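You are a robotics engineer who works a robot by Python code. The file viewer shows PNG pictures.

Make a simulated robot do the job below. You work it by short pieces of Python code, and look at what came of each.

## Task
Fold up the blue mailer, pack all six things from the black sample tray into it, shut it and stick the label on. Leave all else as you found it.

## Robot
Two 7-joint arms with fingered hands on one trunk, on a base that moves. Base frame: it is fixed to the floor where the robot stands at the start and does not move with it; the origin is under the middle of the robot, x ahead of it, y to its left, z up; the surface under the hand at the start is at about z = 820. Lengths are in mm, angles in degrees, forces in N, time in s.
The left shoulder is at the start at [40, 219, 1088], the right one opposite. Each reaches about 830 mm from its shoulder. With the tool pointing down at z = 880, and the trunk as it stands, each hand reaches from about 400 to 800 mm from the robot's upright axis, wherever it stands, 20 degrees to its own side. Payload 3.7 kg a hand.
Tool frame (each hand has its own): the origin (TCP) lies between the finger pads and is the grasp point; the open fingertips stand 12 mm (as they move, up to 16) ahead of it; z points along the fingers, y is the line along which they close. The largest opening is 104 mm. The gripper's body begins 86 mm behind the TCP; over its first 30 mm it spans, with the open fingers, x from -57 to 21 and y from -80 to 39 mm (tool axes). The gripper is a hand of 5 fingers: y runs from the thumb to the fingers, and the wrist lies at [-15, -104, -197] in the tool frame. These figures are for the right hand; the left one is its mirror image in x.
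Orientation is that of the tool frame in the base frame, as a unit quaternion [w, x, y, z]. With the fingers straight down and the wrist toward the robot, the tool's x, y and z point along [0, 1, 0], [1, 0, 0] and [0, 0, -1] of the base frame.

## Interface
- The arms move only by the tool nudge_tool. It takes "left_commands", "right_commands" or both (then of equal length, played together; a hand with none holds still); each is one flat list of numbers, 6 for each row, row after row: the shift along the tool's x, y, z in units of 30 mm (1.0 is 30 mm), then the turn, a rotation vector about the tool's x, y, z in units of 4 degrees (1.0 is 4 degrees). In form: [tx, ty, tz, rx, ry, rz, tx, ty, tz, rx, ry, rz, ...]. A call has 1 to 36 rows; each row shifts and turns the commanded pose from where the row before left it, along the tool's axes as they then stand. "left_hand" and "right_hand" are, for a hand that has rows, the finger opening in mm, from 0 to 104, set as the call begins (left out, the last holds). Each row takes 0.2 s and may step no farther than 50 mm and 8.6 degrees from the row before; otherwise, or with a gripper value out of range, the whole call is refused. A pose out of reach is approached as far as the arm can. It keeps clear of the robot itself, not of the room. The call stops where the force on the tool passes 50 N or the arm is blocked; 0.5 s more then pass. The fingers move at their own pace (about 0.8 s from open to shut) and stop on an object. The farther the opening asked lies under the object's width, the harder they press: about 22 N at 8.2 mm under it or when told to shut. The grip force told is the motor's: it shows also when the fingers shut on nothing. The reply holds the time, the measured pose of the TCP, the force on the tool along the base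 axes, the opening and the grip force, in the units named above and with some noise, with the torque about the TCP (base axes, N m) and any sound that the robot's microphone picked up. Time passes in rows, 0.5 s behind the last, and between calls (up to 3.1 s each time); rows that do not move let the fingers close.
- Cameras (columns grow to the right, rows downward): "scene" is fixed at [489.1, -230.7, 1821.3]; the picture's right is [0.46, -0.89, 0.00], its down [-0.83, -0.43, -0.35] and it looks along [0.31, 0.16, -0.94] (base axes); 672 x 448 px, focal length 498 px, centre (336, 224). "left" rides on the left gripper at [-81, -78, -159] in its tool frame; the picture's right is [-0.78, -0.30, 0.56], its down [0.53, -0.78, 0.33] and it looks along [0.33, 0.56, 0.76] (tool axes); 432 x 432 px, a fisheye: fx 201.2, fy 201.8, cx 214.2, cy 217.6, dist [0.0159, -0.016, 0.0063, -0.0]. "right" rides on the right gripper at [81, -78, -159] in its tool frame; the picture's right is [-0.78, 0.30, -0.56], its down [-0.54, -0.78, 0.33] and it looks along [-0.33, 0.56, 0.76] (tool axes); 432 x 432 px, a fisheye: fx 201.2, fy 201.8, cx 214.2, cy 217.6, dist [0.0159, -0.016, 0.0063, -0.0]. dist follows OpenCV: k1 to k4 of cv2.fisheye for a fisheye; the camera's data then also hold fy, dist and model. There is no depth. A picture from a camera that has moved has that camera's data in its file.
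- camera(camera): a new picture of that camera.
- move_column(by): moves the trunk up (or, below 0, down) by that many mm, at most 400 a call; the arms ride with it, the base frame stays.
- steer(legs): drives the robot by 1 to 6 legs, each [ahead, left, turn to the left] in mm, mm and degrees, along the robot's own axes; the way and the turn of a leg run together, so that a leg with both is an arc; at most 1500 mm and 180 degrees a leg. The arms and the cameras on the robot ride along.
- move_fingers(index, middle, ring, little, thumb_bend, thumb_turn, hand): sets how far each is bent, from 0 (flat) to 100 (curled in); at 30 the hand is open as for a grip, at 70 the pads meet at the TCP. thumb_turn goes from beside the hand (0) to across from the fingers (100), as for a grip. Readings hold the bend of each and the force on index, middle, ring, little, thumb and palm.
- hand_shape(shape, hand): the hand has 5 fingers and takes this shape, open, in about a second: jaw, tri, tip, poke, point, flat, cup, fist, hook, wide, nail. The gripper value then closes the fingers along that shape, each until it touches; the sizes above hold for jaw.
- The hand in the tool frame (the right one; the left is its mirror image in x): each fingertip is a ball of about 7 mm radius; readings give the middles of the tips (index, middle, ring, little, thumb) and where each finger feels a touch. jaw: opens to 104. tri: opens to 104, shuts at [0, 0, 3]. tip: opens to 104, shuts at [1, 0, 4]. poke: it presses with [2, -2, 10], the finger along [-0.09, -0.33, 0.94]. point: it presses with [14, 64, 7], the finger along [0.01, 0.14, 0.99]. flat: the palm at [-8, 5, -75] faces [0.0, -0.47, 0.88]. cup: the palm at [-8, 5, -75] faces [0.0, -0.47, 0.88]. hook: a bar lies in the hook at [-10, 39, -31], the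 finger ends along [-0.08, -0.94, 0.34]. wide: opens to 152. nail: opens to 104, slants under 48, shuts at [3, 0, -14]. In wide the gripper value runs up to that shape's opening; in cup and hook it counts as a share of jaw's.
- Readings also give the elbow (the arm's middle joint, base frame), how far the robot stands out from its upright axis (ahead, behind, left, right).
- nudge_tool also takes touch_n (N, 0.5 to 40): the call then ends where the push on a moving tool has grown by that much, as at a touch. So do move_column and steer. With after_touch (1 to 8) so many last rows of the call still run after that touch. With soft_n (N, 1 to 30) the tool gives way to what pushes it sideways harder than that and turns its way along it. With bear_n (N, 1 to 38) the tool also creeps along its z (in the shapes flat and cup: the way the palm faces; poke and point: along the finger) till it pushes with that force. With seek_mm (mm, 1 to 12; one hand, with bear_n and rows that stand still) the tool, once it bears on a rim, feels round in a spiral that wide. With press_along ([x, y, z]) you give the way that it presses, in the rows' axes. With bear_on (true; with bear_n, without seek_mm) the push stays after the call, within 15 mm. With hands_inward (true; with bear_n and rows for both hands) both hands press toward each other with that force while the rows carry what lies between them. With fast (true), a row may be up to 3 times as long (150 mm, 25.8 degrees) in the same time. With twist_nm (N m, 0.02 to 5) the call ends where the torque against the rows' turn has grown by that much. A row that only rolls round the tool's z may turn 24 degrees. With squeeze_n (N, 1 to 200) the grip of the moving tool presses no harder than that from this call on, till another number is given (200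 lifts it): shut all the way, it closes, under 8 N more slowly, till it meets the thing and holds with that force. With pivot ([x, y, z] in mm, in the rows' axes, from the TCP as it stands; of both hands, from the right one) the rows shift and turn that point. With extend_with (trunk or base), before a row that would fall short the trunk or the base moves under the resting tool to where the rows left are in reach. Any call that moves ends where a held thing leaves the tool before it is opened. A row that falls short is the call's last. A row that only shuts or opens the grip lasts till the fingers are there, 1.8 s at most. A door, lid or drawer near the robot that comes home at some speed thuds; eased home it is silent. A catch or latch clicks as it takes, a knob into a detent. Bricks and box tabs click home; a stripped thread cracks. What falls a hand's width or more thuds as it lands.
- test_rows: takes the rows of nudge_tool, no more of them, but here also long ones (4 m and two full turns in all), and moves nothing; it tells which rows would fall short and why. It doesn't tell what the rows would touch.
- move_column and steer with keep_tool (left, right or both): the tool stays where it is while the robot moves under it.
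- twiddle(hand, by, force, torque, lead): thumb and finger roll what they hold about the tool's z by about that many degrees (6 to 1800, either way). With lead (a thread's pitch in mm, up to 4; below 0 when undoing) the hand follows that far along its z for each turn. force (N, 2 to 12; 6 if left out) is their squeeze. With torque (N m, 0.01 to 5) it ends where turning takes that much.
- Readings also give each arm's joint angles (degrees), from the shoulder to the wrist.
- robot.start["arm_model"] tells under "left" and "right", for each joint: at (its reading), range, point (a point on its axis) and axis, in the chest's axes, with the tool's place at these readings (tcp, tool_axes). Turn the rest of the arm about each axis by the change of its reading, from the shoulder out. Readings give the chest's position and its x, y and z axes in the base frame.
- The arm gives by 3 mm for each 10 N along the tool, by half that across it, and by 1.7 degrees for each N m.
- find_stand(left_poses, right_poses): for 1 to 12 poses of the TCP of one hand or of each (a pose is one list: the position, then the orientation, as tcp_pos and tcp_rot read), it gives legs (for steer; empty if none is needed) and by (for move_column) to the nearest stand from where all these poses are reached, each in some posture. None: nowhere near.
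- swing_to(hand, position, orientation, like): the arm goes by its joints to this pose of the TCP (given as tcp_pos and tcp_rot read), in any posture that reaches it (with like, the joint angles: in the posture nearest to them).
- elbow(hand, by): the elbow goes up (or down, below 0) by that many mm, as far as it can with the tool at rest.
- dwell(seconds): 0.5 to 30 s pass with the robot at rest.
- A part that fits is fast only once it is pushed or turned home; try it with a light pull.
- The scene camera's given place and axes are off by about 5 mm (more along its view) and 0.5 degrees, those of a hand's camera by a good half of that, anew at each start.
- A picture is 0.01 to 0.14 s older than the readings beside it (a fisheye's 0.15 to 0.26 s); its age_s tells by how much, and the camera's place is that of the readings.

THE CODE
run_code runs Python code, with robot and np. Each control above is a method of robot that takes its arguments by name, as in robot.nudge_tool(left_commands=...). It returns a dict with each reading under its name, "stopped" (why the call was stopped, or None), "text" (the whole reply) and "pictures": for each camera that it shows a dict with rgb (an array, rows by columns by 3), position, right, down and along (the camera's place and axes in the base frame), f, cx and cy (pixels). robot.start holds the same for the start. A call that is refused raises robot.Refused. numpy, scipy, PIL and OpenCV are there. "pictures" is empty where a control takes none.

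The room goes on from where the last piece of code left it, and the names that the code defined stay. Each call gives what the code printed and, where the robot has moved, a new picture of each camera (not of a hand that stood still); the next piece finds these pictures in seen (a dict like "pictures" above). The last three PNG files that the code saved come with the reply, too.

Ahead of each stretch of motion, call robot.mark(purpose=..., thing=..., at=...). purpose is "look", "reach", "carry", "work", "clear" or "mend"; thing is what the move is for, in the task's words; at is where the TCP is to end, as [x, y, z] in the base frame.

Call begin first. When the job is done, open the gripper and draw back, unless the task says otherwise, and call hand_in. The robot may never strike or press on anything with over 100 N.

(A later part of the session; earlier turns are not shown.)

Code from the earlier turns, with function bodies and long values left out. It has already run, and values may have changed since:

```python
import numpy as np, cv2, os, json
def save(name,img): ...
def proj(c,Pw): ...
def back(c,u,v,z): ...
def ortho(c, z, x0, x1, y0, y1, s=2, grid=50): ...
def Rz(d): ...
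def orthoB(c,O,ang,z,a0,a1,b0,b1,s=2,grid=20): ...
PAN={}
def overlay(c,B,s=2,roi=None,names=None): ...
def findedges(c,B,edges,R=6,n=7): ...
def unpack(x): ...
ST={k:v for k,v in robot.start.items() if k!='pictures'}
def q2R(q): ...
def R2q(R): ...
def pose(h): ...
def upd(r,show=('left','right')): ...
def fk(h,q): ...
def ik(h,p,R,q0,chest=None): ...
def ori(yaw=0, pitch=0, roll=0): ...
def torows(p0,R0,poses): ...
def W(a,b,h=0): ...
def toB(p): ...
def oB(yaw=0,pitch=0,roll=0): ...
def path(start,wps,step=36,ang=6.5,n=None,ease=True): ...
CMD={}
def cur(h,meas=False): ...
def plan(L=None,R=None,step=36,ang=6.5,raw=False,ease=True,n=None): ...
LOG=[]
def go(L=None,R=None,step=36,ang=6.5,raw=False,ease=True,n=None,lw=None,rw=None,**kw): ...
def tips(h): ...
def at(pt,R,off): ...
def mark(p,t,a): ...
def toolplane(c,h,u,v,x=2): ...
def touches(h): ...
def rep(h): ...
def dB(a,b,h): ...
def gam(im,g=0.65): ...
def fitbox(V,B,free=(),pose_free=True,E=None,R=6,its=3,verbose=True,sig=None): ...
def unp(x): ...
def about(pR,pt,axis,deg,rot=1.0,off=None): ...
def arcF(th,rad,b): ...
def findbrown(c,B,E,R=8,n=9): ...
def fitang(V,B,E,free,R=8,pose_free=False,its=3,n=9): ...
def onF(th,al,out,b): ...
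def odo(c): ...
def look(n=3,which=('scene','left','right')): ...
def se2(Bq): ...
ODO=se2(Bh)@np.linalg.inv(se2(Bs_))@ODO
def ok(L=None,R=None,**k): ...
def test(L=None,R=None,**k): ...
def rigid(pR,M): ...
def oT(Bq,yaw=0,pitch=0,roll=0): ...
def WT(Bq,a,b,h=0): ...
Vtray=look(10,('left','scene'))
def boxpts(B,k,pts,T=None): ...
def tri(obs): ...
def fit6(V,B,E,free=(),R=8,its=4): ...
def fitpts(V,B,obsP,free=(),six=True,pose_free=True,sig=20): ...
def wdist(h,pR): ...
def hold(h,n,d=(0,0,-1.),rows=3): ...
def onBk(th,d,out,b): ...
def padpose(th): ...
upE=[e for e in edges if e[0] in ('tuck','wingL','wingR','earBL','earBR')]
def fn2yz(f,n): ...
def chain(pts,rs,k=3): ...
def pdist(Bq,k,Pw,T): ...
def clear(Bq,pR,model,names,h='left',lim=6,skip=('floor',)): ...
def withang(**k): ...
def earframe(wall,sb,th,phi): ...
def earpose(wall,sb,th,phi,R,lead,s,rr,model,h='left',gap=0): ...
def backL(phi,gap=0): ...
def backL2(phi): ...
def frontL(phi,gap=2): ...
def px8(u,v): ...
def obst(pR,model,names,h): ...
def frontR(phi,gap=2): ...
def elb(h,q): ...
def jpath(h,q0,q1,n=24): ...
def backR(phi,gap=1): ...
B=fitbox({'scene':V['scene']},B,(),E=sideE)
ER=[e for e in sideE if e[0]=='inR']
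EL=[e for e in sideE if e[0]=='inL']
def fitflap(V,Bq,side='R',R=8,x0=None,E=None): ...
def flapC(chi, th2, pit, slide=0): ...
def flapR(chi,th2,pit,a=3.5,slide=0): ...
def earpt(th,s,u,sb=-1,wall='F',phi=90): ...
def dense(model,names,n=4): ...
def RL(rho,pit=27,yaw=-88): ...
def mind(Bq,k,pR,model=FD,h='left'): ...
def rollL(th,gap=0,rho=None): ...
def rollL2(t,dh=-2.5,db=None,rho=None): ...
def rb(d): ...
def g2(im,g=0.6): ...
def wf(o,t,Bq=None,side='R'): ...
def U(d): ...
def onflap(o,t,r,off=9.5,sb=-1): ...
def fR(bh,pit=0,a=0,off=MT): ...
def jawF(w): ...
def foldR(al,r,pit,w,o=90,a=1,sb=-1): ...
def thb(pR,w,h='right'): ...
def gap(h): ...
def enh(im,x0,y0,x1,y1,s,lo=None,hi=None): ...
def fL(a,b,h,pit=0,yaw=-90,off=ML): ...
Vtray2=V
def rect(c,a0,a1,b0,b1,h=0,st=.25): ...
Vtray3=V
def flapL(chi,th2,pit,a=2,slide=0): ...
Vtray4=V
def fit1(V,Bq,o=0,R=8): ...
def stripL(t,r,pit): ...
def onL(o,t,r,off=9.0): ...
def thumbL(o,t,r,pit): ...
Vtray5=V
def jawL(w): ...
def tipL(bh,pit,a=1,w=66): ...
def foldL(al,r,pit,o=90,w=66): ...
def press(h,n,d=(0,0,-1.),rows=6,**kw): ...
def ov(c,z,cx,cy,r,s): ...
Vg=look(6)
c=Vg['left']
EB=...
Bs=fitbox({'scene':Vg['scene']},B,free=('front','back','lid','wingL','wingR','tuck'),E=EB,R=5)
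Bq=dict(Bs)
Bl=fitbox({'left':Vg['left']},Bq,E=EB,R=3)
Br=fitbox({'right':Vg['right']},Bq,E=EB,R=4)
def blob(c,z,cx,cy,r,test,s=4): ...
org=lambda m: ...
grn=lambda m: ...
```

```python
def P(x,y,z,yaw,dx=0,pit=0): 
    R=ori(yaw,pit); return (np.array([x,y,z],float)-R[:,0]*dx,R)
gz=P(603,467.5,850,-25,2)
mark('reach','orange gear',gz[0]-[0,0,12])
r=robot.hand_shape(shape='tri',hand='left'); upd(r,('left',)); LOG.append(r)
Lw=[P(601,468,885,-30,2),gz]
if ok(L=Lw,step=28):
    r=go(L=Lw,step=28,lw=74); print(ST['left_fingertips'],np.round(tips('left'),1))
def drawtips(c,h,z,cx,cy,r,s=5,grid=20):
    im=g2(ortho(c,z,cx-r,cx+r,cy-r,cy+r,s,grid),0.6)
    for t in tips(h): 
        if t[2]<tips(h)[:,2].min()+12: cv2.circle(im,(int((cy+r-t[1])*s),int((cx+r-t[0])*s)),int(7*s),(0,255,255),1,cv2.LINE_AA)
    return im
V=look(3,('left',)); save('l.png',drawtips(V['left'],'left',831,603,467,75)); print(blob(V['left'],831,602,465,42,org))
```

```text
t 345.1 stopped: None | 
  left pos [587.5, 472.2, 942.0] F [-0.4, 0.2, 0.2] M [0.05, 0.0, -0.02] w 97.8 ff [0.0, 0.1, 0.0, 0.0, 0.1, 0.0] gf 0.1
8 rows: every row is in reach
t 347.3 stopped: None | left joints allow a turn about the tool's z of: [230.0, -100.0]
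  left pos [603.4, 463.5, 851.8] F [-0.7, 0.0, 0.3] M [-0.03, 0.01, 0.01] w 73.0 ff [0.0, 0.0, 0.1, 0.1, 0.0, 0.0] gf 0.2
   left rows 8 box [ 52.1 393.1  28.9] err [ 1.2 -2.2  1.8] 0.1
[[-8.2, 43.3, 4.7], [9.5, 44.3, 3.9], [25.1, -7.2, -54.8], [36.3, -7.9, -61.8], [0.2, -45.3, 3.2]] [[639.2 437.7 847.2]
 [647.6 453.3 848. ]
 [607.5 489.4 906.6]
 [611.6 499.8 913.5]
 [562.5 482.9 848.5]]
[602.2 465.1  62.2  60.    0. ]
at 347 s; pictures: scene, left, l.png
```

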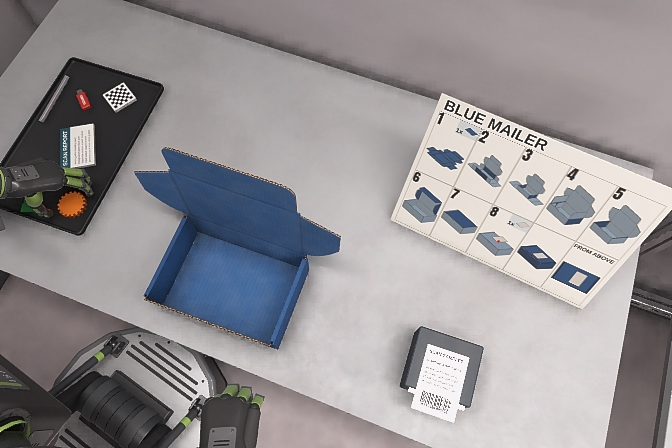

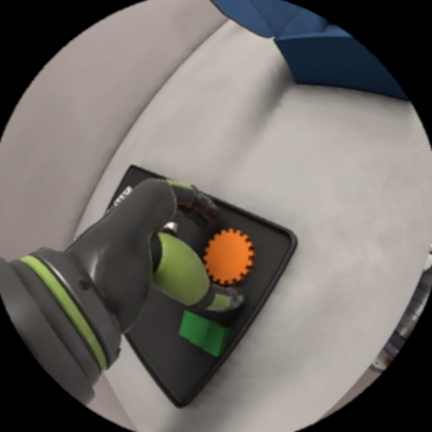

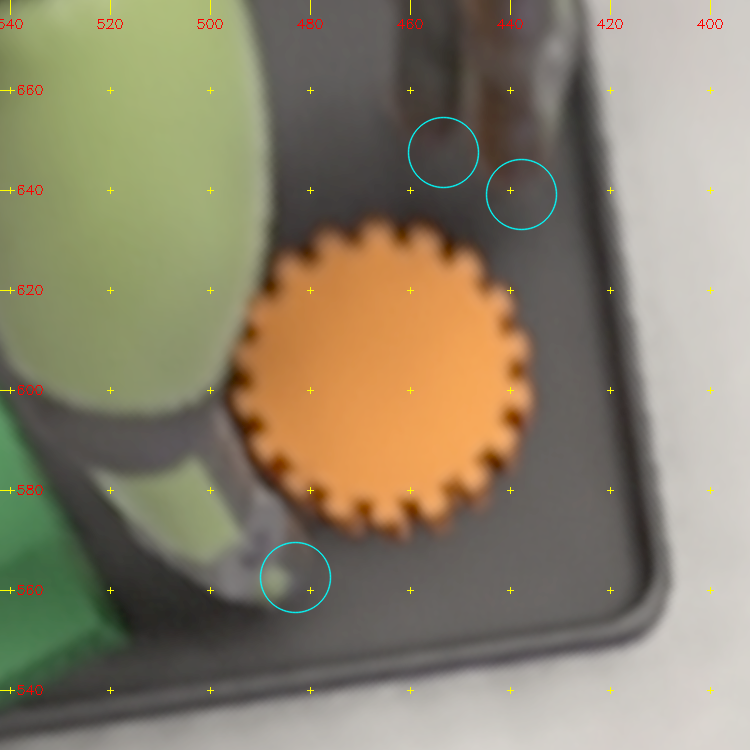

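```python
def down(h,target,tn=2,step=4,**kw):
    s=cur(h); return go(**{h[0].upper():path(s,[target],step=step,ang=3,ease=False)},raw=True,touch_n=tn,**kw)
def shut(h,n,rows=4,**kw):
    r=robot.nudge_tool(**{h+'_commands':[0]*6*rows,h+'_hand':0},squeeze_n=n,**kw); upd(r,(h,)); LOG.append(r); touches(h); 
    p,R=pose(h); print('   touch z',[None if v is None else np.round(p+R@np.array(v),1).tolist() for v in (r.get(h+'_touch') or [])]); return r
CMD.pop('left',None)
r=down('left',P(603,466,831,-25,1.5)); print(np.round(tips('left')[[0,1,4]],1),r.get('left_touch'))
r=shut('left',10,rows=3)
```

```text
t 349.0 stopped: stopped in row 6 (left hand): the force on the tool changed by as much as was asked; the commanded pose now lies on the row's line, as far along as the tool got | left joints allow a turn about the tool's z of: [230.0, -100.0] / stopped in row 6 (left hand): the force on the tool changed by as much as was asked; the commanded pose now lies on the row's line, as far along as the tool got
  left pos [602.1, 465.6, 835.7] F [0.1, 0.1, 1.4] M [-0.01, -0.07, 0.02] w 73.1 ff [0.0, 1.0, 0.0, 0.0, 0.0, 0.1] gf 0.0
   left rows 6 box [ 51.1 395.4  12.8] err [-0.3  1.   4.7] 0.2
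[[637.9 439.8 831.1]
 [646.3 455.4 831.9]
 [561.2 485.  832.4]] [None, [13.0, 43.8, 13.2], None, None, None]
t 350.7 stopped: None | left joints allow a turn about the tool's z of: [230.0, -100.0]
  left pos [602.0, 465.5, 835.6] F [0.7, 0.3, 0.2] M [0.0, 0.01, 0.0] w 51.4 ff [5.0, 5.0, 0.0, 0.0, 10.7, 0.1] gf 10.2
   left_touch: [[-8.1, 29.1, 4.4], [8.2, 28.2, 4.4], -, -, [-0.8, -28.8, 4.0]]
    finger 0 box [ 70.8 372.5   8.4]
    finger 1 box [ 79.  386.5   8.4]
    finger 4 box [ 26.6 410.6   8.6]
   touch z [[624.9, 445.8, 831.3], [631.0, 461.0, 831.3], None, None, [575.6, 477.0, 831.5]]
at 351 s; pictures: scene, left
```

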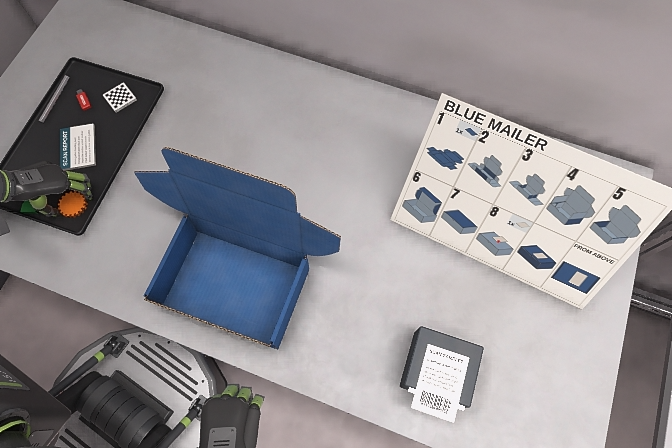

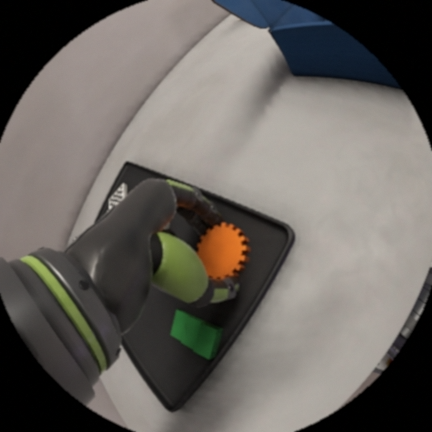

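```python
def carry_in(name,a,b,hh,yaw=-90,hi=128,extra=None):
    p,R=pose('left'); CMD.pop('left',None); y0=np.degrees(np.arctan2(R[1,1],R[0,1]))-B['yaw']; q=toB(p)
    f=lambda t:oB(y0+(yaw-y0)*t)
    am=min(a,0)
    Lw=[(p+[0,0,14],R),(W(q[0]-8,q[1]-10,65),f(.08))]+(extra or [])+[(W(am+0.25*(q[0]-am)*(q[0]>100),270,hi),f(.6)),(W(am,b+45,hi),f(.95)),(W((a+am)/2,b+2,92),f(1)),(W(a,b,50),f(1)),(W(a,b,hh),f(1))]
    return Lw
Lw=carry_in('gear',18,54,22)
if ok(L=Lw,step=32):
    mark('carry','orange gear',W(18,54,13))
    r=go(L=Lw,step=32); touches('left')
V=look(3,('left','scene')); save('l.png',overlay(V['left'],B,2))
```

```text
17 rows: every row is in reach
t 355.1 stopped: None | left joints allow a turn about the tool's z of: [90.0, -130.0]
  left pos [623.7, 124.6, 845.2] F [-0.1, -0.6, -0.7] M [0.04, 0.01, 0.03] w 51.4 ff [4.8, 4.5, 0.1, 0.1, 9.3, 0.0] gf 10.0
   left rows 17 box [22.1 54.9 22.3] err [3.9 1.5 0.3] 0.6
   left_touch: [[-6.7, 30.0, 4.4], [7.9, 27.8, 4.0], -, -, [-0.5, -27.2, 2.6]]
    finger 0 box [15.6 24.9 18.1]
    finger 1 box [30.2 27.2 18.4]
    finger 4 box [21.3 82.1 19.5]
at 355 s; pictures: scene, left, l.png
```

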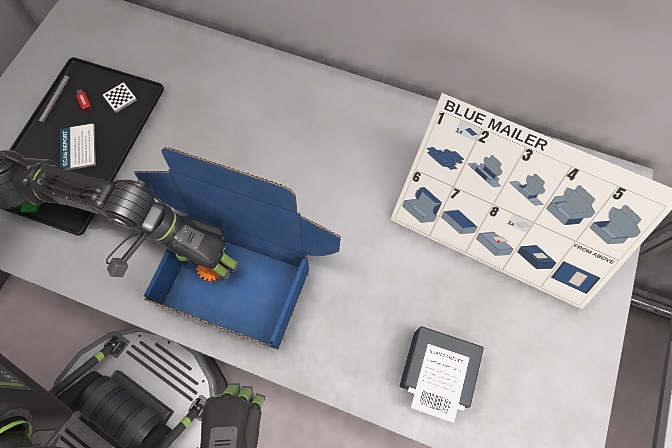

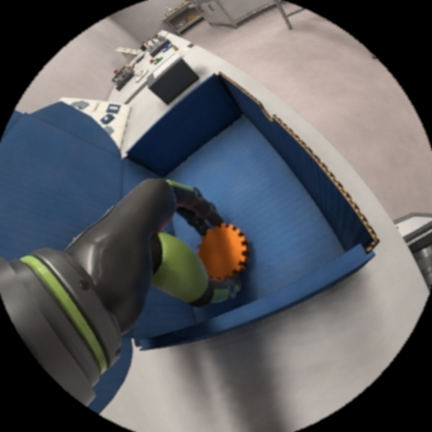

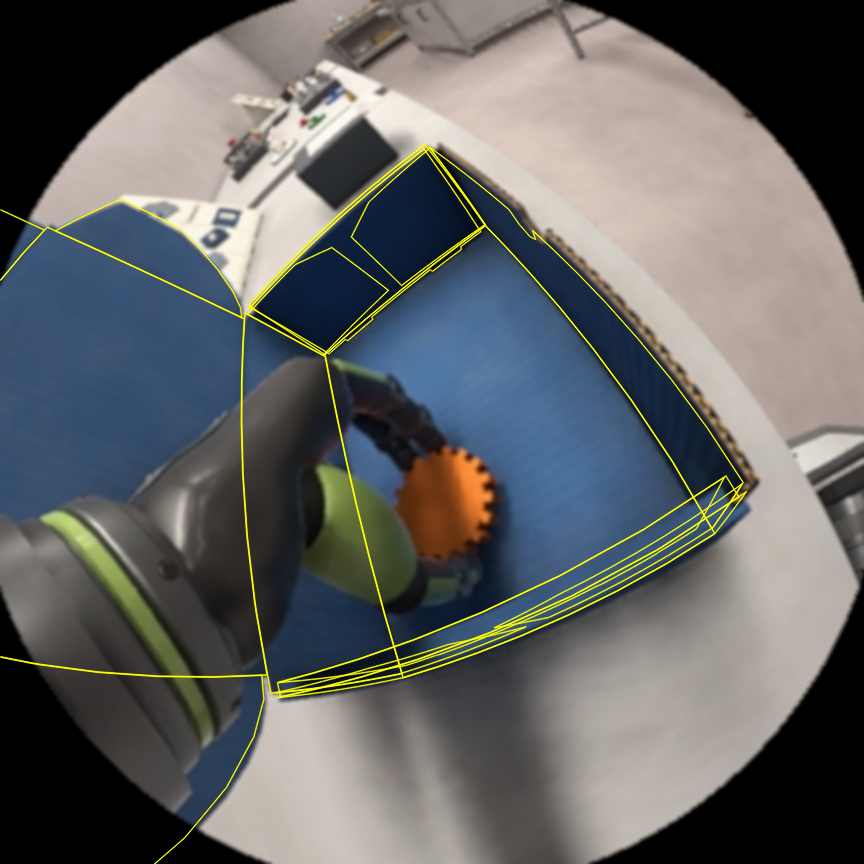

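```python
wht=lambda m:(m.min(-1)>135)
Vt=look(6,('scene',))
def blobc(c,z,cx,cy,r,test,s=4,k=25):
    im=ortho(c,z,cx-r,cx+r,cy-r,cy+r,s,0); m=test(im.astype(int)).astype(np.uint8); m=cv2.morphologyEx(m,cv2.MORPH_CLOSE,np.ones((k,k),np.uint8))
    n,lab,st,ce=cv2.connectedComponentsWithStats(m); i=1+np.argmax(st[1:,4]); ys,xs=np.nonzero(lab==i)
    Pq=np.c_[cx+r-(ys+.5)/s,cy+r-(xs+.5)/s].astype(np.float32); (x,y),(w,h),a=cv2.minAreaRect(Pq)
    if w<h: w,h,a=h,w,a+90
    return np.round([x,y,w,h,(a+90)%180-90],1)
print(blobc(Vt['scene'],828,868,537,48,wht))
CMD.pop('left',None)
r=down('left',(W(20,55,9),oB(-90)),tn=2)
def carry_out(dest,w,hi=118):
    p,R=pose('left'); CMD.pop('left',None); q=toB(p); y0=np.degrees(np.arctan2(R[1,1],R[0,1])); y1=np.degrees(np.arctan2(dest[1][1,1],dest[1][0,1])); f=lambda t:ori(y0+(y1-y0)*t)
    d=toB(dest[0]); am=min(q[0],0)
    return [(p+[0,0,25],R),(W((q[0]+am)/2,q[1]+2,88),R),(W(am,q[1]+50,hi),f(.03)),(W(am+0.1*(d[0]-am),270,hi),f(.35)),(dest[0]+(W(am,270,0)-W(*d[:2],0))*0.12+[0,0,52],f(.9)),dest]
def release(w,rows=2):
    r=robot.nudge_tool(left_commands=[0]*6*rows,left_hand=w); upd(r,('left',)); LOG.append(r); return r
release(68)
dest=P(868,538,853,-22,2); Lw=carry_out(dest,70)
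if ok(L=Lw):
    mark('reach','checkerboard tile',dest[0]-[0,0,17])
    r=go(L=Lw)
V=look(3,('left',)); save('l.png',drawtips(V['left'],'left',832,868,538,75)); print(blobc(V['left'],828,868,537,48,wht))
```

```text
[870.1 540.9  62.9  57.   66.3]
t 356.7 stopped: stopped in row 4 (left hand): the force on the tool changed by as much as was asked; the commanded pose now lies on the row's line, as far along as the tool got | left joints allow a turn about the tool's z of: [90.0, -120.0] / stopped in row 4 (left hand): the force on the tool changed by as much as was asked; the commanded pose now lies on the row's line, as far along as the tool got
  left pos [620.3, 124.2, 836.5] F [0.8, -0.3, 0.2] M [-0.01, 0.01, 0.02] w 51.4 ff [5.0, 4.8, 0.0, 0.0, 9.5, 0.0] gf 10.1
   left rows 4 box [18.6 55.  13.6] err [-1.4 -0.2  4.6] 0.4
t 358.2 stopped: None | left joints allow a turn about the tool's z of: [90.0, -120.0]
  left pos [620.4, 124.3, 836.7] F [0.5, -0.2, 0.1] M [0.0, 0.01, 0.02] w 69.4 ff [0.0, 0.3, 0.1, 0.1, 0.0, 0.0] gf 0.1
20 rows: every row is in reach
t 362.6 stopped: None | left joints allow a turn about the tool's z of: [60.0, -120.0]
  left pos [864.9, 536.5, 852.2] F [-0.1, 0.9, 0.1] M [-0.01, -0.03, -0.01] w 69.1 ff [0.0, 0.0, 0.1, 0.0, 0.1, 0.0] gf 0.1
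   left rows 20 box [321.5 426.7  29.3] err [-2.4  0.4 -0.8] 0.4
[873.5 539.2  57.3  57.1 -23. ]
at 363 s; pictures: scene, left, l.png
```

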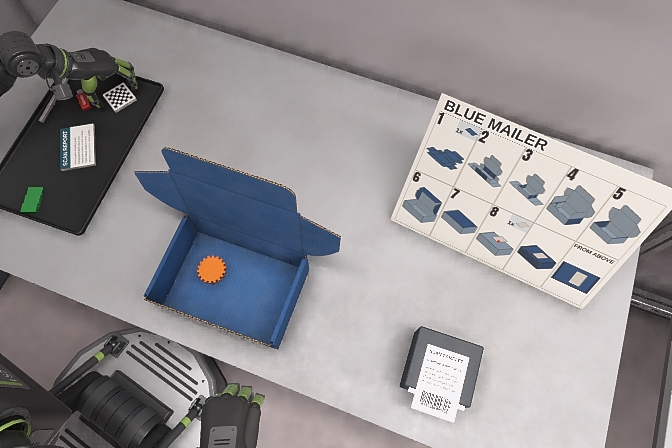

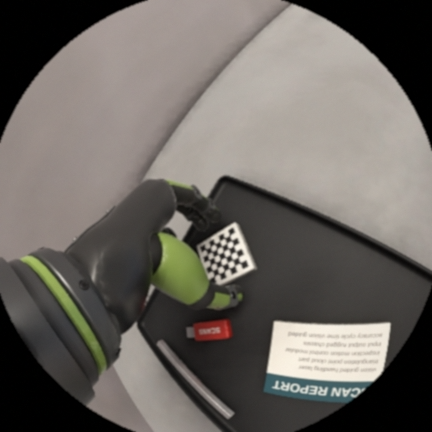

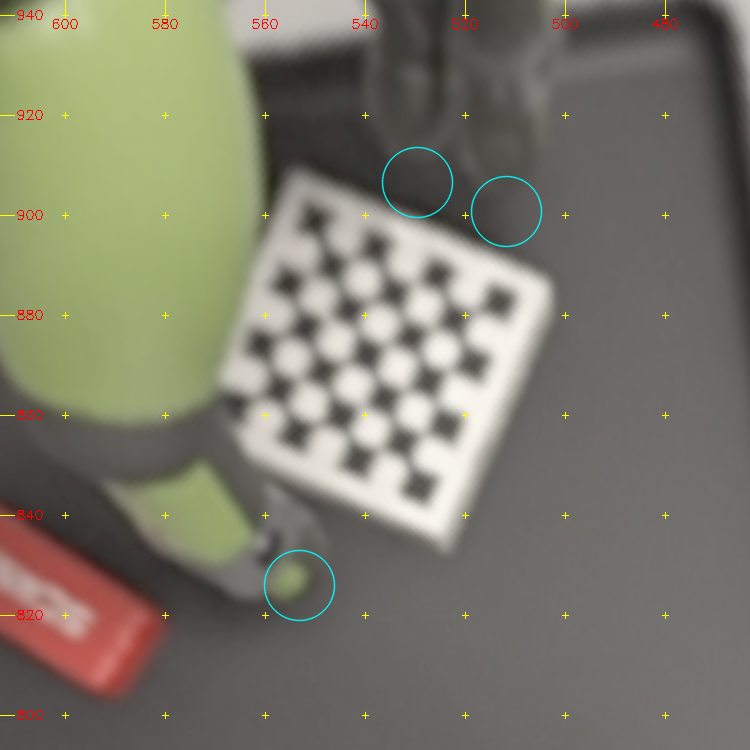

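```python
Vtile=look(6,('left',)); CMD.pop('left',None)
s=cur('left'); t1=P(872.3,539.3,847,-23.5,1); t2=P(872.3,539.3,831,-23.5,1)
r=go(L=path(s,[t1,t2],step=4,ang=3,ease=False),raw=True,touch_n=2); print(np.round(tips('left')[[0,1,4]],1),r.get('left_touch'))
r=shut('left',10,rows=2)
c=Vtile['left']; print(np.round(c['position']))
save('l.png',g2(ortho(c,831,640,900,460,720,4,20),0.6))
```

```text
t 364.7 stopped: stopped in row 7 (left hand): the force on the tool changed by as much as was asked; the commanded pose now lies on the row's line, as far along as the tool got | left joints allow a turn about the tool's z of: [50.0, -120.0] / stopped in row 7 (left hand): the force on the tool changed by as much as was asked; the commanded pose now lies on the row's line, as far along as the tool got
  left pos [873.8, 537.8, 834.5] F [-0.4, -0.1, -0.9] M [0.0, -0.01, -0.02] w 69.0 ff [0.0, 0.1, 0.1, 0.1, 0.0, 0.0] gf 0.0
   left rows 7 box [330.5 426.6  11.6] err [ 1.9 -0.6  3.5] 0.3
[[909.1 512.2 830. ]
 [914.9 528.5 830.2]
 [835.3 555.3 831.3]] None
t 366.5 stopped: None | left joints allow a turn about the tool's z of: [50.0, -120.0]
  left pos [874.1, 537.7, 834.7] F [0.5, -0.2, 1.0] M [-0.02, 0.01, 0.01] w 49.5 ff [6.2, 4.7, 0.0, 0.0, 9.9, 0.0] gf 10.0
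   left_touch: [[-9.6, 27.3, 6.3], [7.4, 26.7, 3.7], -, -, [-0.4, -29.5, 2.5]]
    finger 0 box [348.9 403.9   5.6]
    finger 1 box [357.4 418.7   8.2]
    finger 4 box [305.5 441.7   9.2]
   touch z [[895.4, 518.0, 828.5], [901.6, 533.9, 831.1], None, None, [846.9, 549.1, 832.1]]
[ 764.  490. 1013.]
at 367 s; pictures: scene, left, l.png
```

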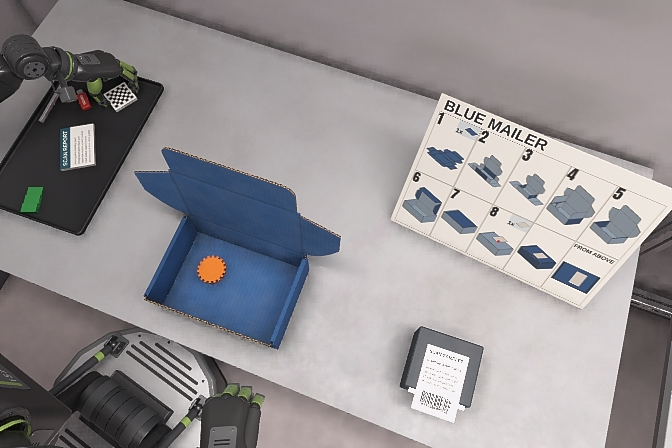

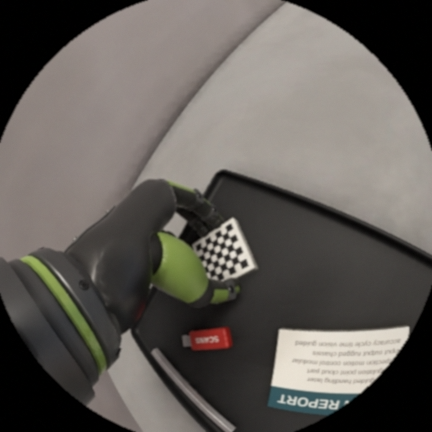

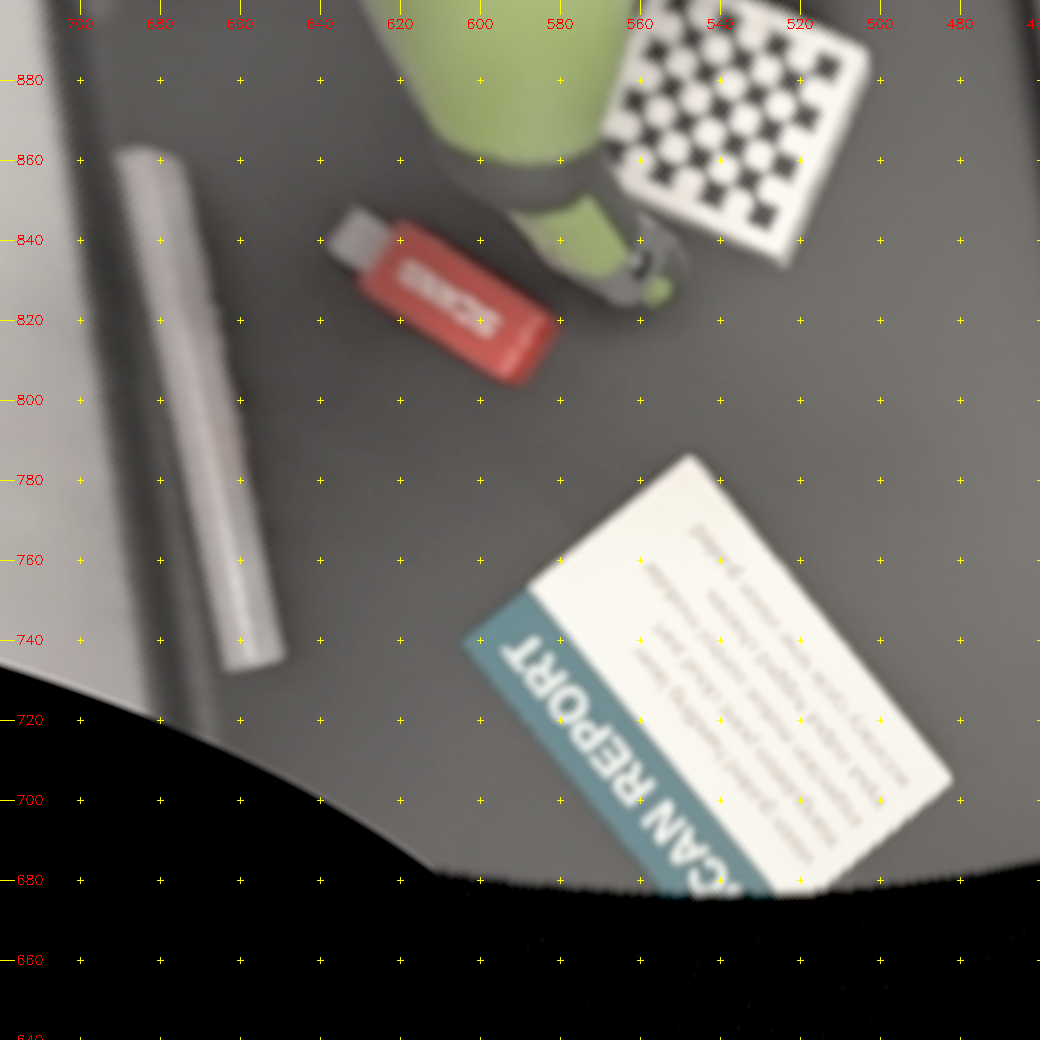

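```python
def carry_in(a,b,hh,yaw=-90,hi=125):
    p,R=pose('left'); CMD.pop('left',None); y0=np.degrees(np.arctan2(R[1,1],R[0,1]))-B['yaw']; q=toB(p)
    f=lambda t:oB(y0+(yaw-y0)*t); am=min(a,0); mid=np.array([am+0.1*(q[0]-am),280]); q1=q[:2]+0.1*(mid-q[:2])
    return [(p+[0,0,14],R),(W(*q1,65),f(.08)),(W(*mid,hi-5),f(.7)),(W(am,b+45,hi),f(.98)),(W((a+am)/2,b+2,90),f(1)),(W(a,b,50),f(1)),(W(a,b,hh),f(1))]
Lw=carry_in(-44,55,22)
if ok(L=Lw):
    mark('carry','checkerboard tile',W(-44,55,13))
    r=go(L=Lw); touches('left')
    assert not r['stopped'] and r['left_grip_width']>45
    V=look(2,('left',)); save('l.png',g2(orthoB(V['left'],(B['x'],B['y']),B['yaw'],B['z']+10,-100,100,-130,140,3,20),0.7))
```

```text
21 rows: every row is in reach
t 371.3 stopped: None | left joints allow a turn about the tool's z of: [110.0, -110.0]
  left pos [558.8, 114.5, 842.3] F [-0.8, 0.3, -1.8] M [-0.03, 0.01, -0.01] w 49.5 ff [5.2, 4.6, 0.1, 0.1, 9.6, 0.0] gf 9.9
   left rows 21 box [-43.6  54.5  19.4] err [ 0.4 -0.4 -2.6] 0.4
   left_touch: [[-9.7, 26.9, 4.2], [9.8, 26.3, 4.0], -, -, [-1.7, -29.5, 3.3]]
    finger 0 box [-53.1  27.6  15.1]
    finger 1 box [-33.6  28.3  15.4]
    finger 4 box [-45.5  84.   16.1]
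at 371 s; pictures: scene, left, l.png
```

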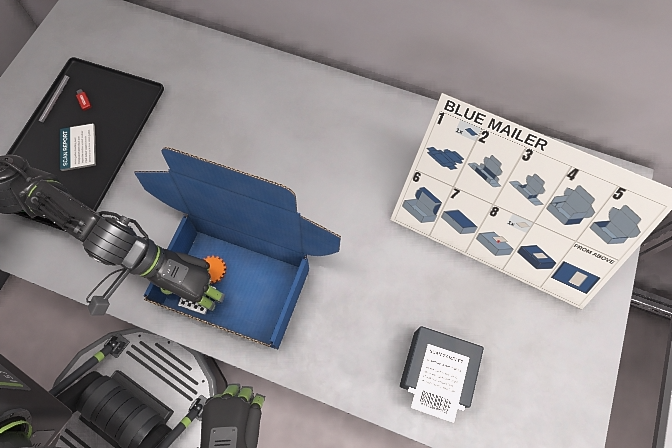

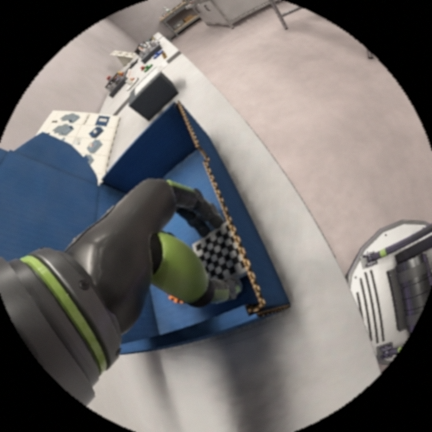

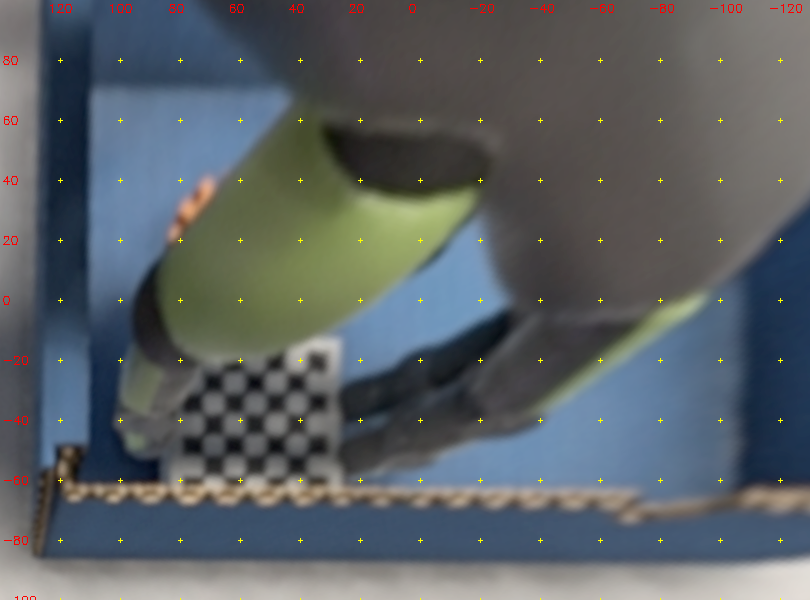

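```python
CMD.pop('left',None)
r=down('left',(W(-44,55,8),oB(-90)),tn=2)
release(64,1)
dest=P(722.3,543.2,853,-50.7,1); Lw=carry_out(dest,88)
r=go(L=Lw[:2],step=32) if False else None
if ok(L=Lw):
    mark('reach','scan report booklet',dest[0]-[0,0,17])
    pl=plan(L=Lw)['left']; k=next(i for i,q in enumerate(pl) if toB(q[0])[2]>100)
    r=go(L=pl[:k+1],raw=True); r=go(L=pl[k+1:],raw=True,lw=88)
V=look(3,('left',)); save('l.png',drawtips(V['left'],'left',831,722,543,85))
```

```text
t 372.6 stopped: stopped in row 3 (left hand): the force on the tool changed by as much as was asked; the commanded pose now lies on the row's line, as far along as the tool got | left joints allow a turn about the tool's z of: [110.0, -110.0] / stopped in row 3 (left hand): the force on the tool changed by as much as was asked; the commanded pose now lies on the row's line, as far along as the tool got
  left pos [557.0, 116.4, 834.7] F [0.6, -0.6, 0.0] M [0.01, -0.03, -0.01] w 49.5 ff [5.0, 4.8, 0.0, 0.0, 9.4, 0.0] gf 10.0
   left rows 3 box [-45.1  56.7  11.8] err [-1.4  1.5  3.8] 0.4
t 373.9 stopped: None | left joints allow a turn about the tool's z of: [110.0, -110.0]
  left pos [557.0, 116.5, 834.8] F [0.3, -0.3, 1.3] M [0.01, 0.03, 0.0] w 65.4 ff [0.0, 0.3, 0.0, 0.1, 0.0, 0.0] gf 0.1
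18 rows: every row is in reach
t 375.2 stopped: None | left joints allow a turn about the tool's z of: [140.0, -140.0]
  left pos [550.1, 158.4, 942.1] F [0.3, 0.1, 1.0] M [0.03, 0.03, 0.0] w 65.0 ff [0.0, 0.0, 0.0, 0.1, 0.1, 0.1] gf 0.1
   left rows 4 box [-45.7  99.2 119.2] err [ 0.2 -2.1  1.7] 0.6
t 378.4 stopped: None | left joints allow a turn about the tool's z of: [160.0, -170.0]
  left pos [721.7, 543.7, 853.5] F [0.0, 0.1, 0.8] M [0.04, 0.0, -0.01] w 88.8 ff [0.0, 0.0, 0.0, 0.0, 0.0, 0.0] gf 0.1
   left rows 14 box [180.9 455.   30.6] err [0.2 1.1 0.5] 0.1
at 378 s; pictures: scene, left, l.png
```

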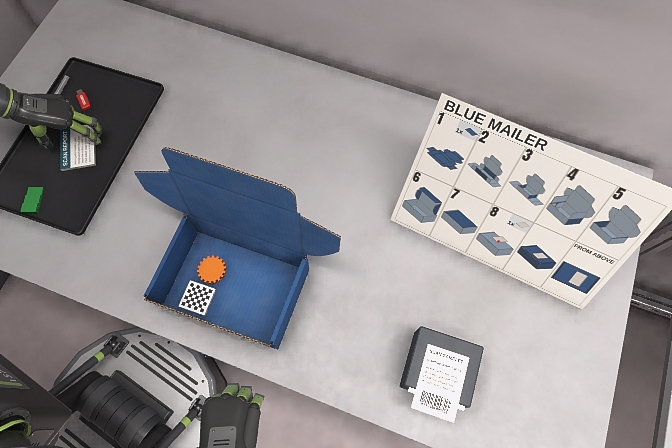

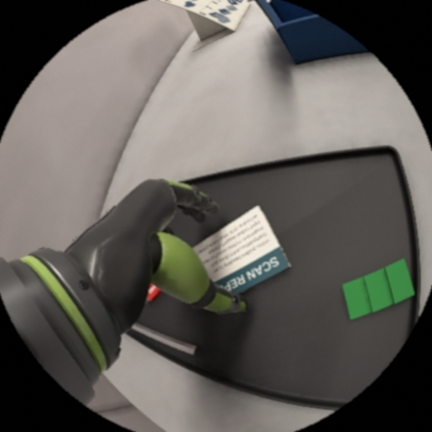

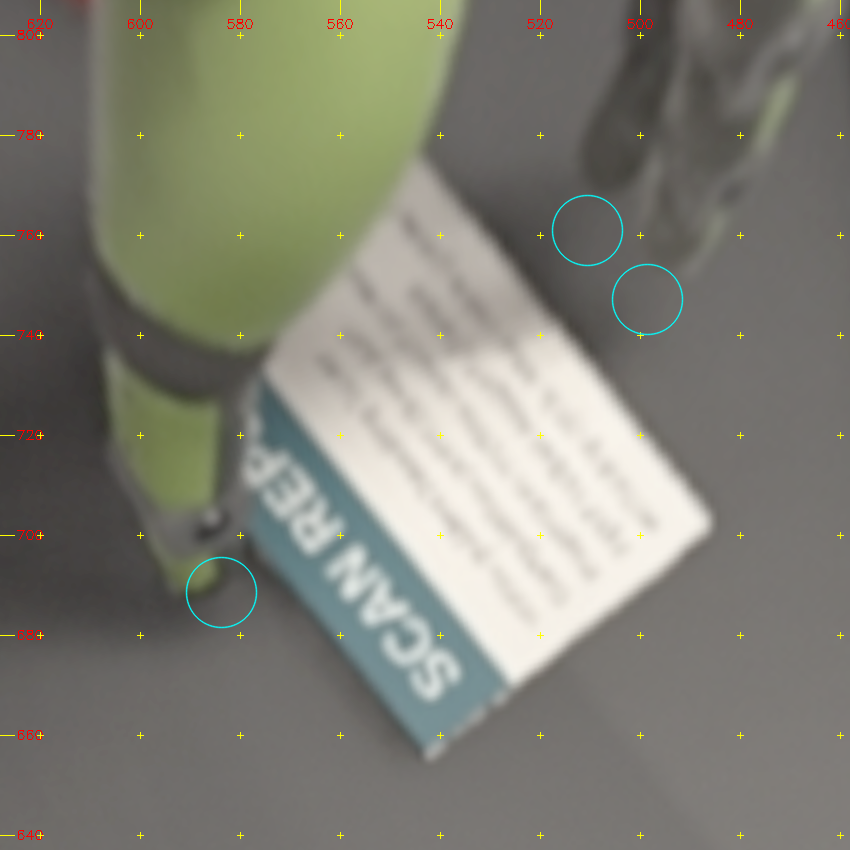

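```python
Vbook=look(6,('left',)); CMD.pop('left',None)
s=cur('left'); t1=P(720,546,846,-50.5,1); t2=P(720,546,830,-50.5,1)
r=go(L=path(s,[t1,t2],step=4,ang=3,ease=False),raw=True,touch_n=2); print(np.round(tips('left')[[0,1,4]],1),r.get('left_touch'))
r=shut('left',12,rows=2)
c=Vbook['left']; print(np.round(c['position']))
save('l.png',np.hstack([g2(ortho(c,z,520,620,500,600,5,20),0.6) for z in (822.5,835,845)]))
```

```text
t 380.4 stopped: stopped in row 7 (left hand): the force on the tool changed by as much as was asked; the commanded pose now lies on the row's line, as far along as the tool got | left joints allow a turn about the tool's z of: [160.0, -170.0] / stopped in row 7 (left hand): the force on the tool changed by as much as was asked; the commanded pose now lies on the row's line, as far along as the tool got
  left pos [719.3, 542.6, 835.4] F [-0.4, 0.5, -0.2] M [0.05, 0.01, 0.0] w 88.8 ff [0.0, 0.0, 0.1, 0.0, 0.1, 0.0] gf 0.0
   left rows 7 box [178.4 454.2  12.5] err [ 0.1 -2.8  5.4] 0.1
[[745.  497.5 831.5]
 [758.8 509.7 831.1]
 [685.9 582.5 832.2]] None
t 382.6 stopped: None | left joints allow a turn about the tool's z of: [160.0, -170.0]
  left pos [719.6, 542.6, 835.5] F [0.7, -0.8, 1.9] M [0.01, -0.01, 0.01] w 69.3 ff [5.0, 6.2, 0.0, 0.0, 10.7, 0.0] gf 12.0
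   left_touch: [[-9.5, 36.2, 3.4], [8.5, 36.9, 5.7], -, -, [-1.0, -38.3, 3.9]]
    finger 0 box [189.2 418.3   9.2]
    finger 1 box [205.  426.9   6.9]
    finger 4 box [158.1 486.5   8.7]
   touch z [[735.3, 508.6, 832.1], [749.6, 519.5, 829.8], None, None, [694.5, 571.5, 831.6]]
[ 610.  556. 1012.]
at 383 s; pictures: scene, left, l.png
```

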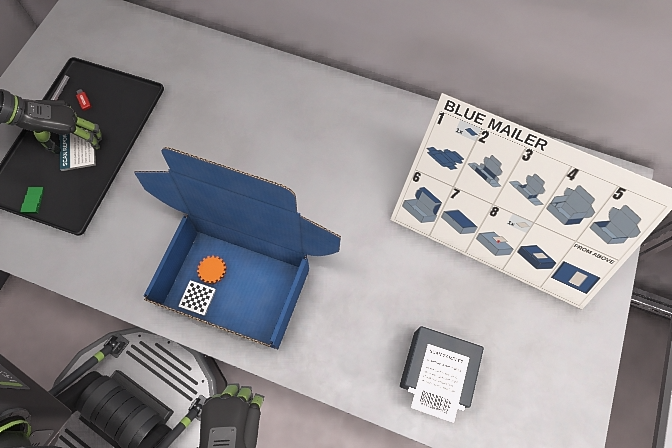

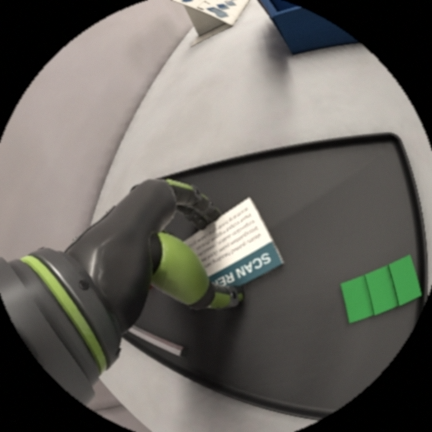

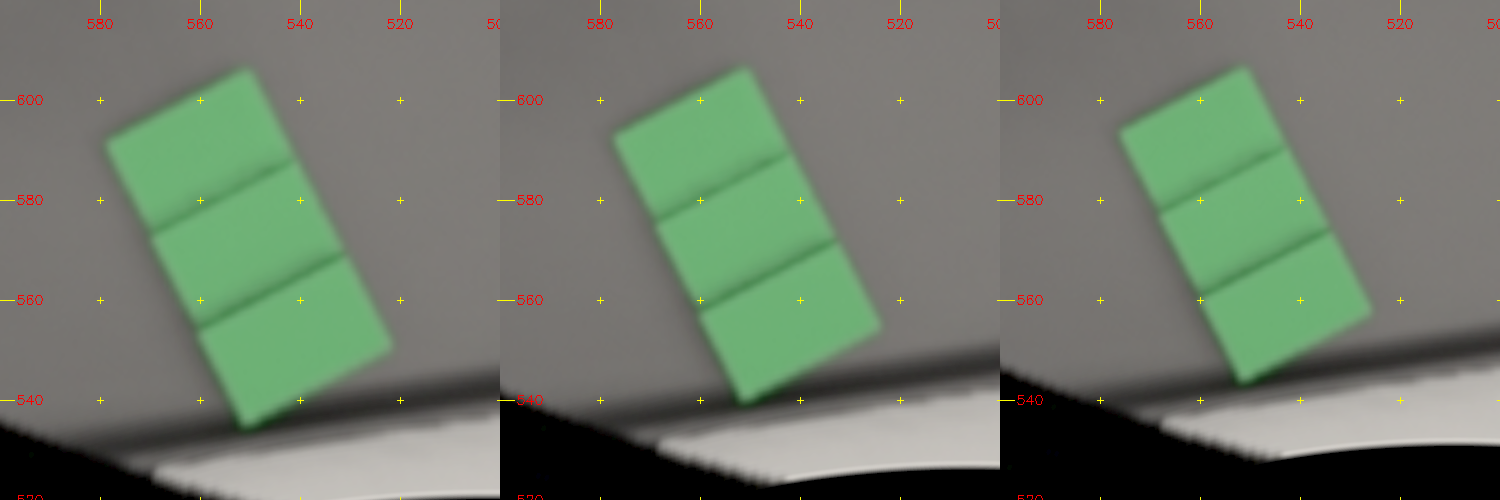

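```python
Lw=carry_in(-8,-50,22); p,R=pose('left'); Lw=[(p+[0,0,6],R)]+Lw
Lw[4]=(W(-8,60,125),Lw[4][1]); Lw.insert(5,(W(-8,-25,115),oB(-90)))
if ok(L=Lw):
    mark('carry','scan report booklet',W(-8,-50,13))
    r=go(L=Lw); touches('left')
    V=look(2,('left',)); save('l.png',g2(orthoB(V['left'],(B['x'],B['y']),B['yaw'],B['z']+10,-100,100,-130,140,3,20),0.7))
```

```text
21 rows: every row is in reach
t 383.8 stopped: stopped in row 4 (left hand): the held thing left the tool; the commanded pose is now the measured one | left joints allow a turn about the tool's z of: [160.0, -170.0] / stopped in row 4 (left hand): the held thing left the tool; the commanded pose is now the measured one
  left pos [703.1, 520.0, 889.6] F [0.6, 0.0, -0.2] M [0.01, 0.01, -0.01] w 32.9 ff [0.1, 0.0, 0.0, 0.1, 0.0, 0.0] gf 0.1
   left rows 21 box [159.  434.3  66.7] err [ 93.6 503.6  44.7] 28.1
at 384 s; pictures: scene, left, l.png
```

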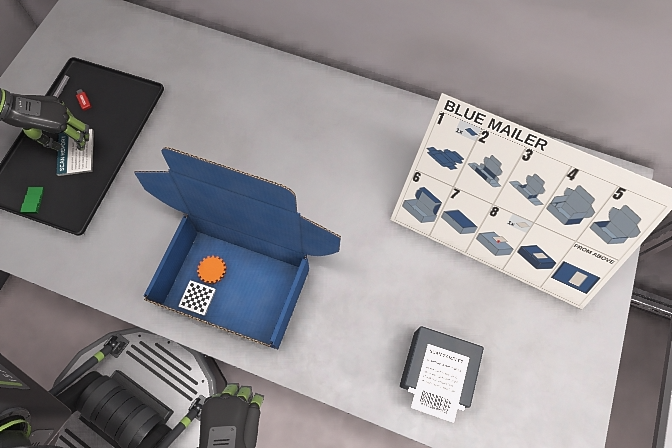

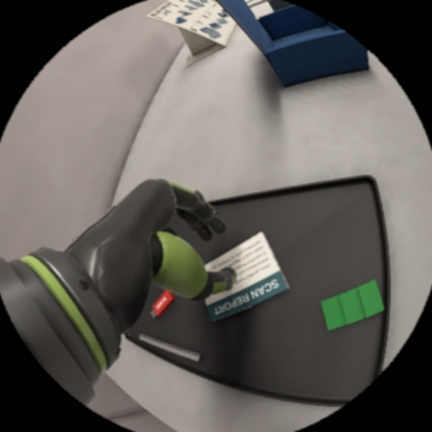

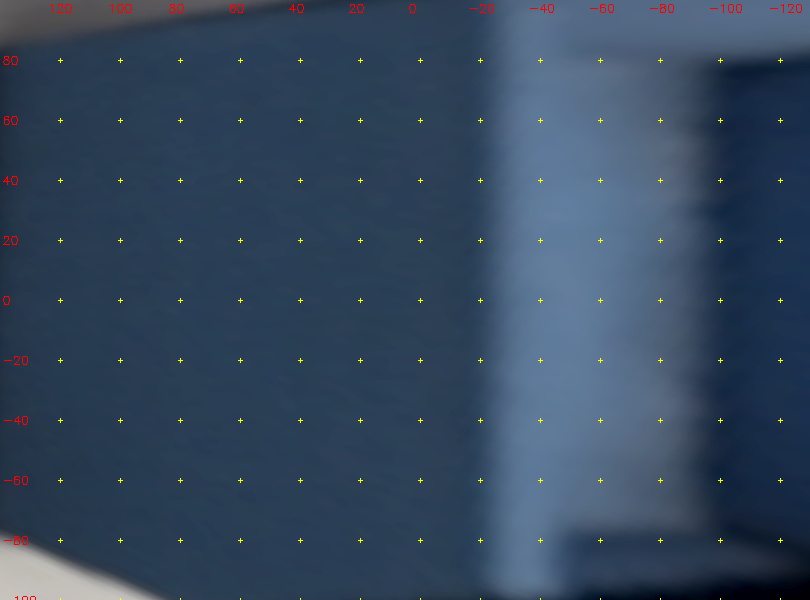

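```python
Vb2=look(8,('left','scene'))
save('l.png',g2(ortho(Vb2['left'],830,620,800,440,630,5,20),0.6)); print(np.round(Vb2['left']['position']))
u=np.array([np.cos(np.radians(39.3)),np.sin(np.radians(39.3)),0]); v=np.array([-u[1],u[0],0])
for nm,c,m in [('3',Vtray3['left'],(680,497)),('4',Vtray4['left'],(680,497)),('2',Vtray2['left'],(680,497)),('5',Vtray5['left'],(680,497))]:
    m=np.array([*m,822.5]); s=np.arange(-12,26,1.5); prof=[]
    for si in s:
        pts=m+si*u+np.linspace(-18,10,30)[:,None]*v; uv=proj(c,pts).astype(np.float32); prof.append(cv2.remap(c['rgb'],uv[None,:,0],uv[None,:,1],cv2.INTER_LINEAR).mean())
    d=(m-c['position']); print(nm,'ratio',round(-d@u/d[2],2),np.round(prof).astype(int).tolist())
for r_ in LOG[-4:]: print(r_['clock'],r_['left_fingertips'][:2],r_['left_fingertips'][4],r_['left_bend'])
```

```text
[ 589.  535. 1047.]
3 ratio 1.23 [47, 47, 47, 46, 46, 46, 45, 44, 43, 42, 42, 44, 52, 65, 81, 92, 100, 107, 122, 148, 180, 208, 226, 233, 233, 230]
4 ratio 1.32 [48, 48, 47, 47, 46, 46, 45, 44, 46, 50, 60, 73, 88, 101, 111, 120, 134, 154, 178, 202, 221, 234, 239, 239, 236, 233]
2 ratio 1.1 [52, 52, 52, 51, 51, 50, 50, 49, 48, 46, 46, 50, 63, 81, 96, 104, 112, 130, 162, 200, 227, 239, 241, 238, 233, 229]
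5 ratio 0.68 [60, 59, 59, 59, 58, 57, 57, 56, 56, 54, 54, 60, 75, 93, 113, 144, 186, 223, 240, 243, 241, 238, 234, 232, 231, 231]
378.4 [[-8.9, 51.1, 3.9], [9.5, 50.5, 4.4]] [-0.4, -52.0, 3.2] [36.0, 36.0, 95.0, 96.0, 36.0, 98.0]
380.4 [[-8.9, 51.1, 3.9], [9.5, 50.5, 4.4]] [-0.4, -52.0, 3.2] [36.0, 36.0, 95.0, 96.0, 36.0, 98.0]
382.6 [[-9.0, 41.6, 4.5], [8.3, 41.0, 4.0]] [-0.8, -43.0, 3.1] [44.0, 44.0, 100.0, 100.0, 44.0, 99.0]
383.8 [[-8.8, 23.8, 3.9], [9.2, 24.0, 4.2]] [0.3, -23.3, 2.9] [57.0, 57.0, 95.0, 96.0, 59.0, 100.0]
at 385 s; pictures: l.png
```

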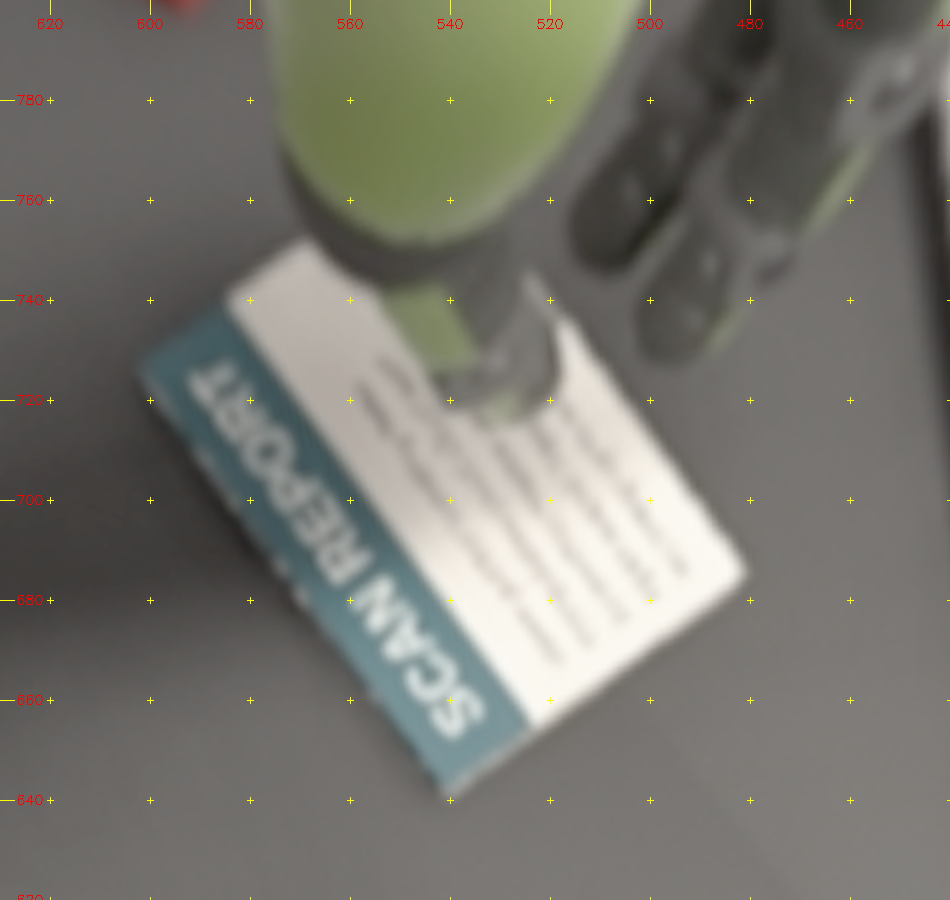

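```python
CMD.pop('left',None)
dest=P(706.3,542,850,-53.7,1,1.0)
mark('mend','scan report booklet',dest[0]-[0,0,15])
s=cur('left'); Lw=[P(705,536,876,-54,1,0.5),dest]
r=go(L=Lw,step=13,lw=86)
CMD.pop('left',None)
r=down('left',P(706.3,542,830,-53.7,1,1.0),tn=4); print(np.round(tips('left')[[0,1,4]],1)); touches('left')
r=press('left',8,rows=2)
V=look(3,('left',)); save('l.png',drawtips(V['left'],'left',830,706,542,85))
```

```text
t 386.1 stopped: None | left joints allow a turn about the tool's z of: [160.0, -170.0]
  left pos [703.7, 539.9, 850.0] F [0.1, 0.1, 0.9] M [-0.01, 0.01, 0.01] w 85.5 ff [0.0, 0.0, 0.1, 0.0, 0.0, 0.0] gf 0.2
   left rows 5 box [162.6 453.9  27.1] err [-1.8 -1.5  0. ] 0.4
t 388.0 stopped: stopped in row 6 (left hand): the force on the tool changed by as much as was asked; the commanded pose now lies on the row's line, as far along as the tool got | left joints allow a turn about the tool's z of: [160.0, -170.0] / stopped in row 6 (left hand): the force on the tool changed by as much as was asked; the commanded pose now lies on the row's line, as far along as the tool got
  left pos [704.4, 542.3, 835.1] F [0.0, 0.4, 0.4] M [0.01, -0.02, -0.03] w 85.6 ff [0.0, 0.4, 0.0, 0.1, 0.4, 0.0] gf 0.0
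   left rows 6 box [163.6 456.1  12.2] err [-1.1  0.9  5.1] 0.5
[[727.6 496.4 831.7]
 [741.8 507.7 832.6]
 [673.8 583.7 830.6]]
   left_touch: [-, [13.3, 51.2, 11.6], -, -, [0.1, -51.7, 9.7]]
    finger 1 box [199.7 417.1   1.7]
    finger 4 box [139.4 501.6   1.4]
t 388.7 stopped: None | left joints allow a turn about the tool's z of: [160.0, -170.0]
  left pos [705.0, 541.1, 834.5] F [0.1, 0.2, 6.8] M [0.16, 0.12, 0.04] w 88.4 ff [0.0, 2.0, 0.1, 0.1, 5.4, 0.0] gf 1.9
   box [164.  454.9  11.6]
  tips [[180.2, 406.0, 8.0], [139.9, 500.4, 7.2]] tool [-8.9, 50.6, 4.4] [0.2, -51.6, 3.5]
   left_touch: [-, [8.5, 51.8, 12.0], -, -, [-2.3, -57.4, 10.0]]
    finger 1 box [196.2 413.1   0.5]
    finger 4 box [135.  504.2   0.6]
at 389 s; pictures: scene, left, l.png
```

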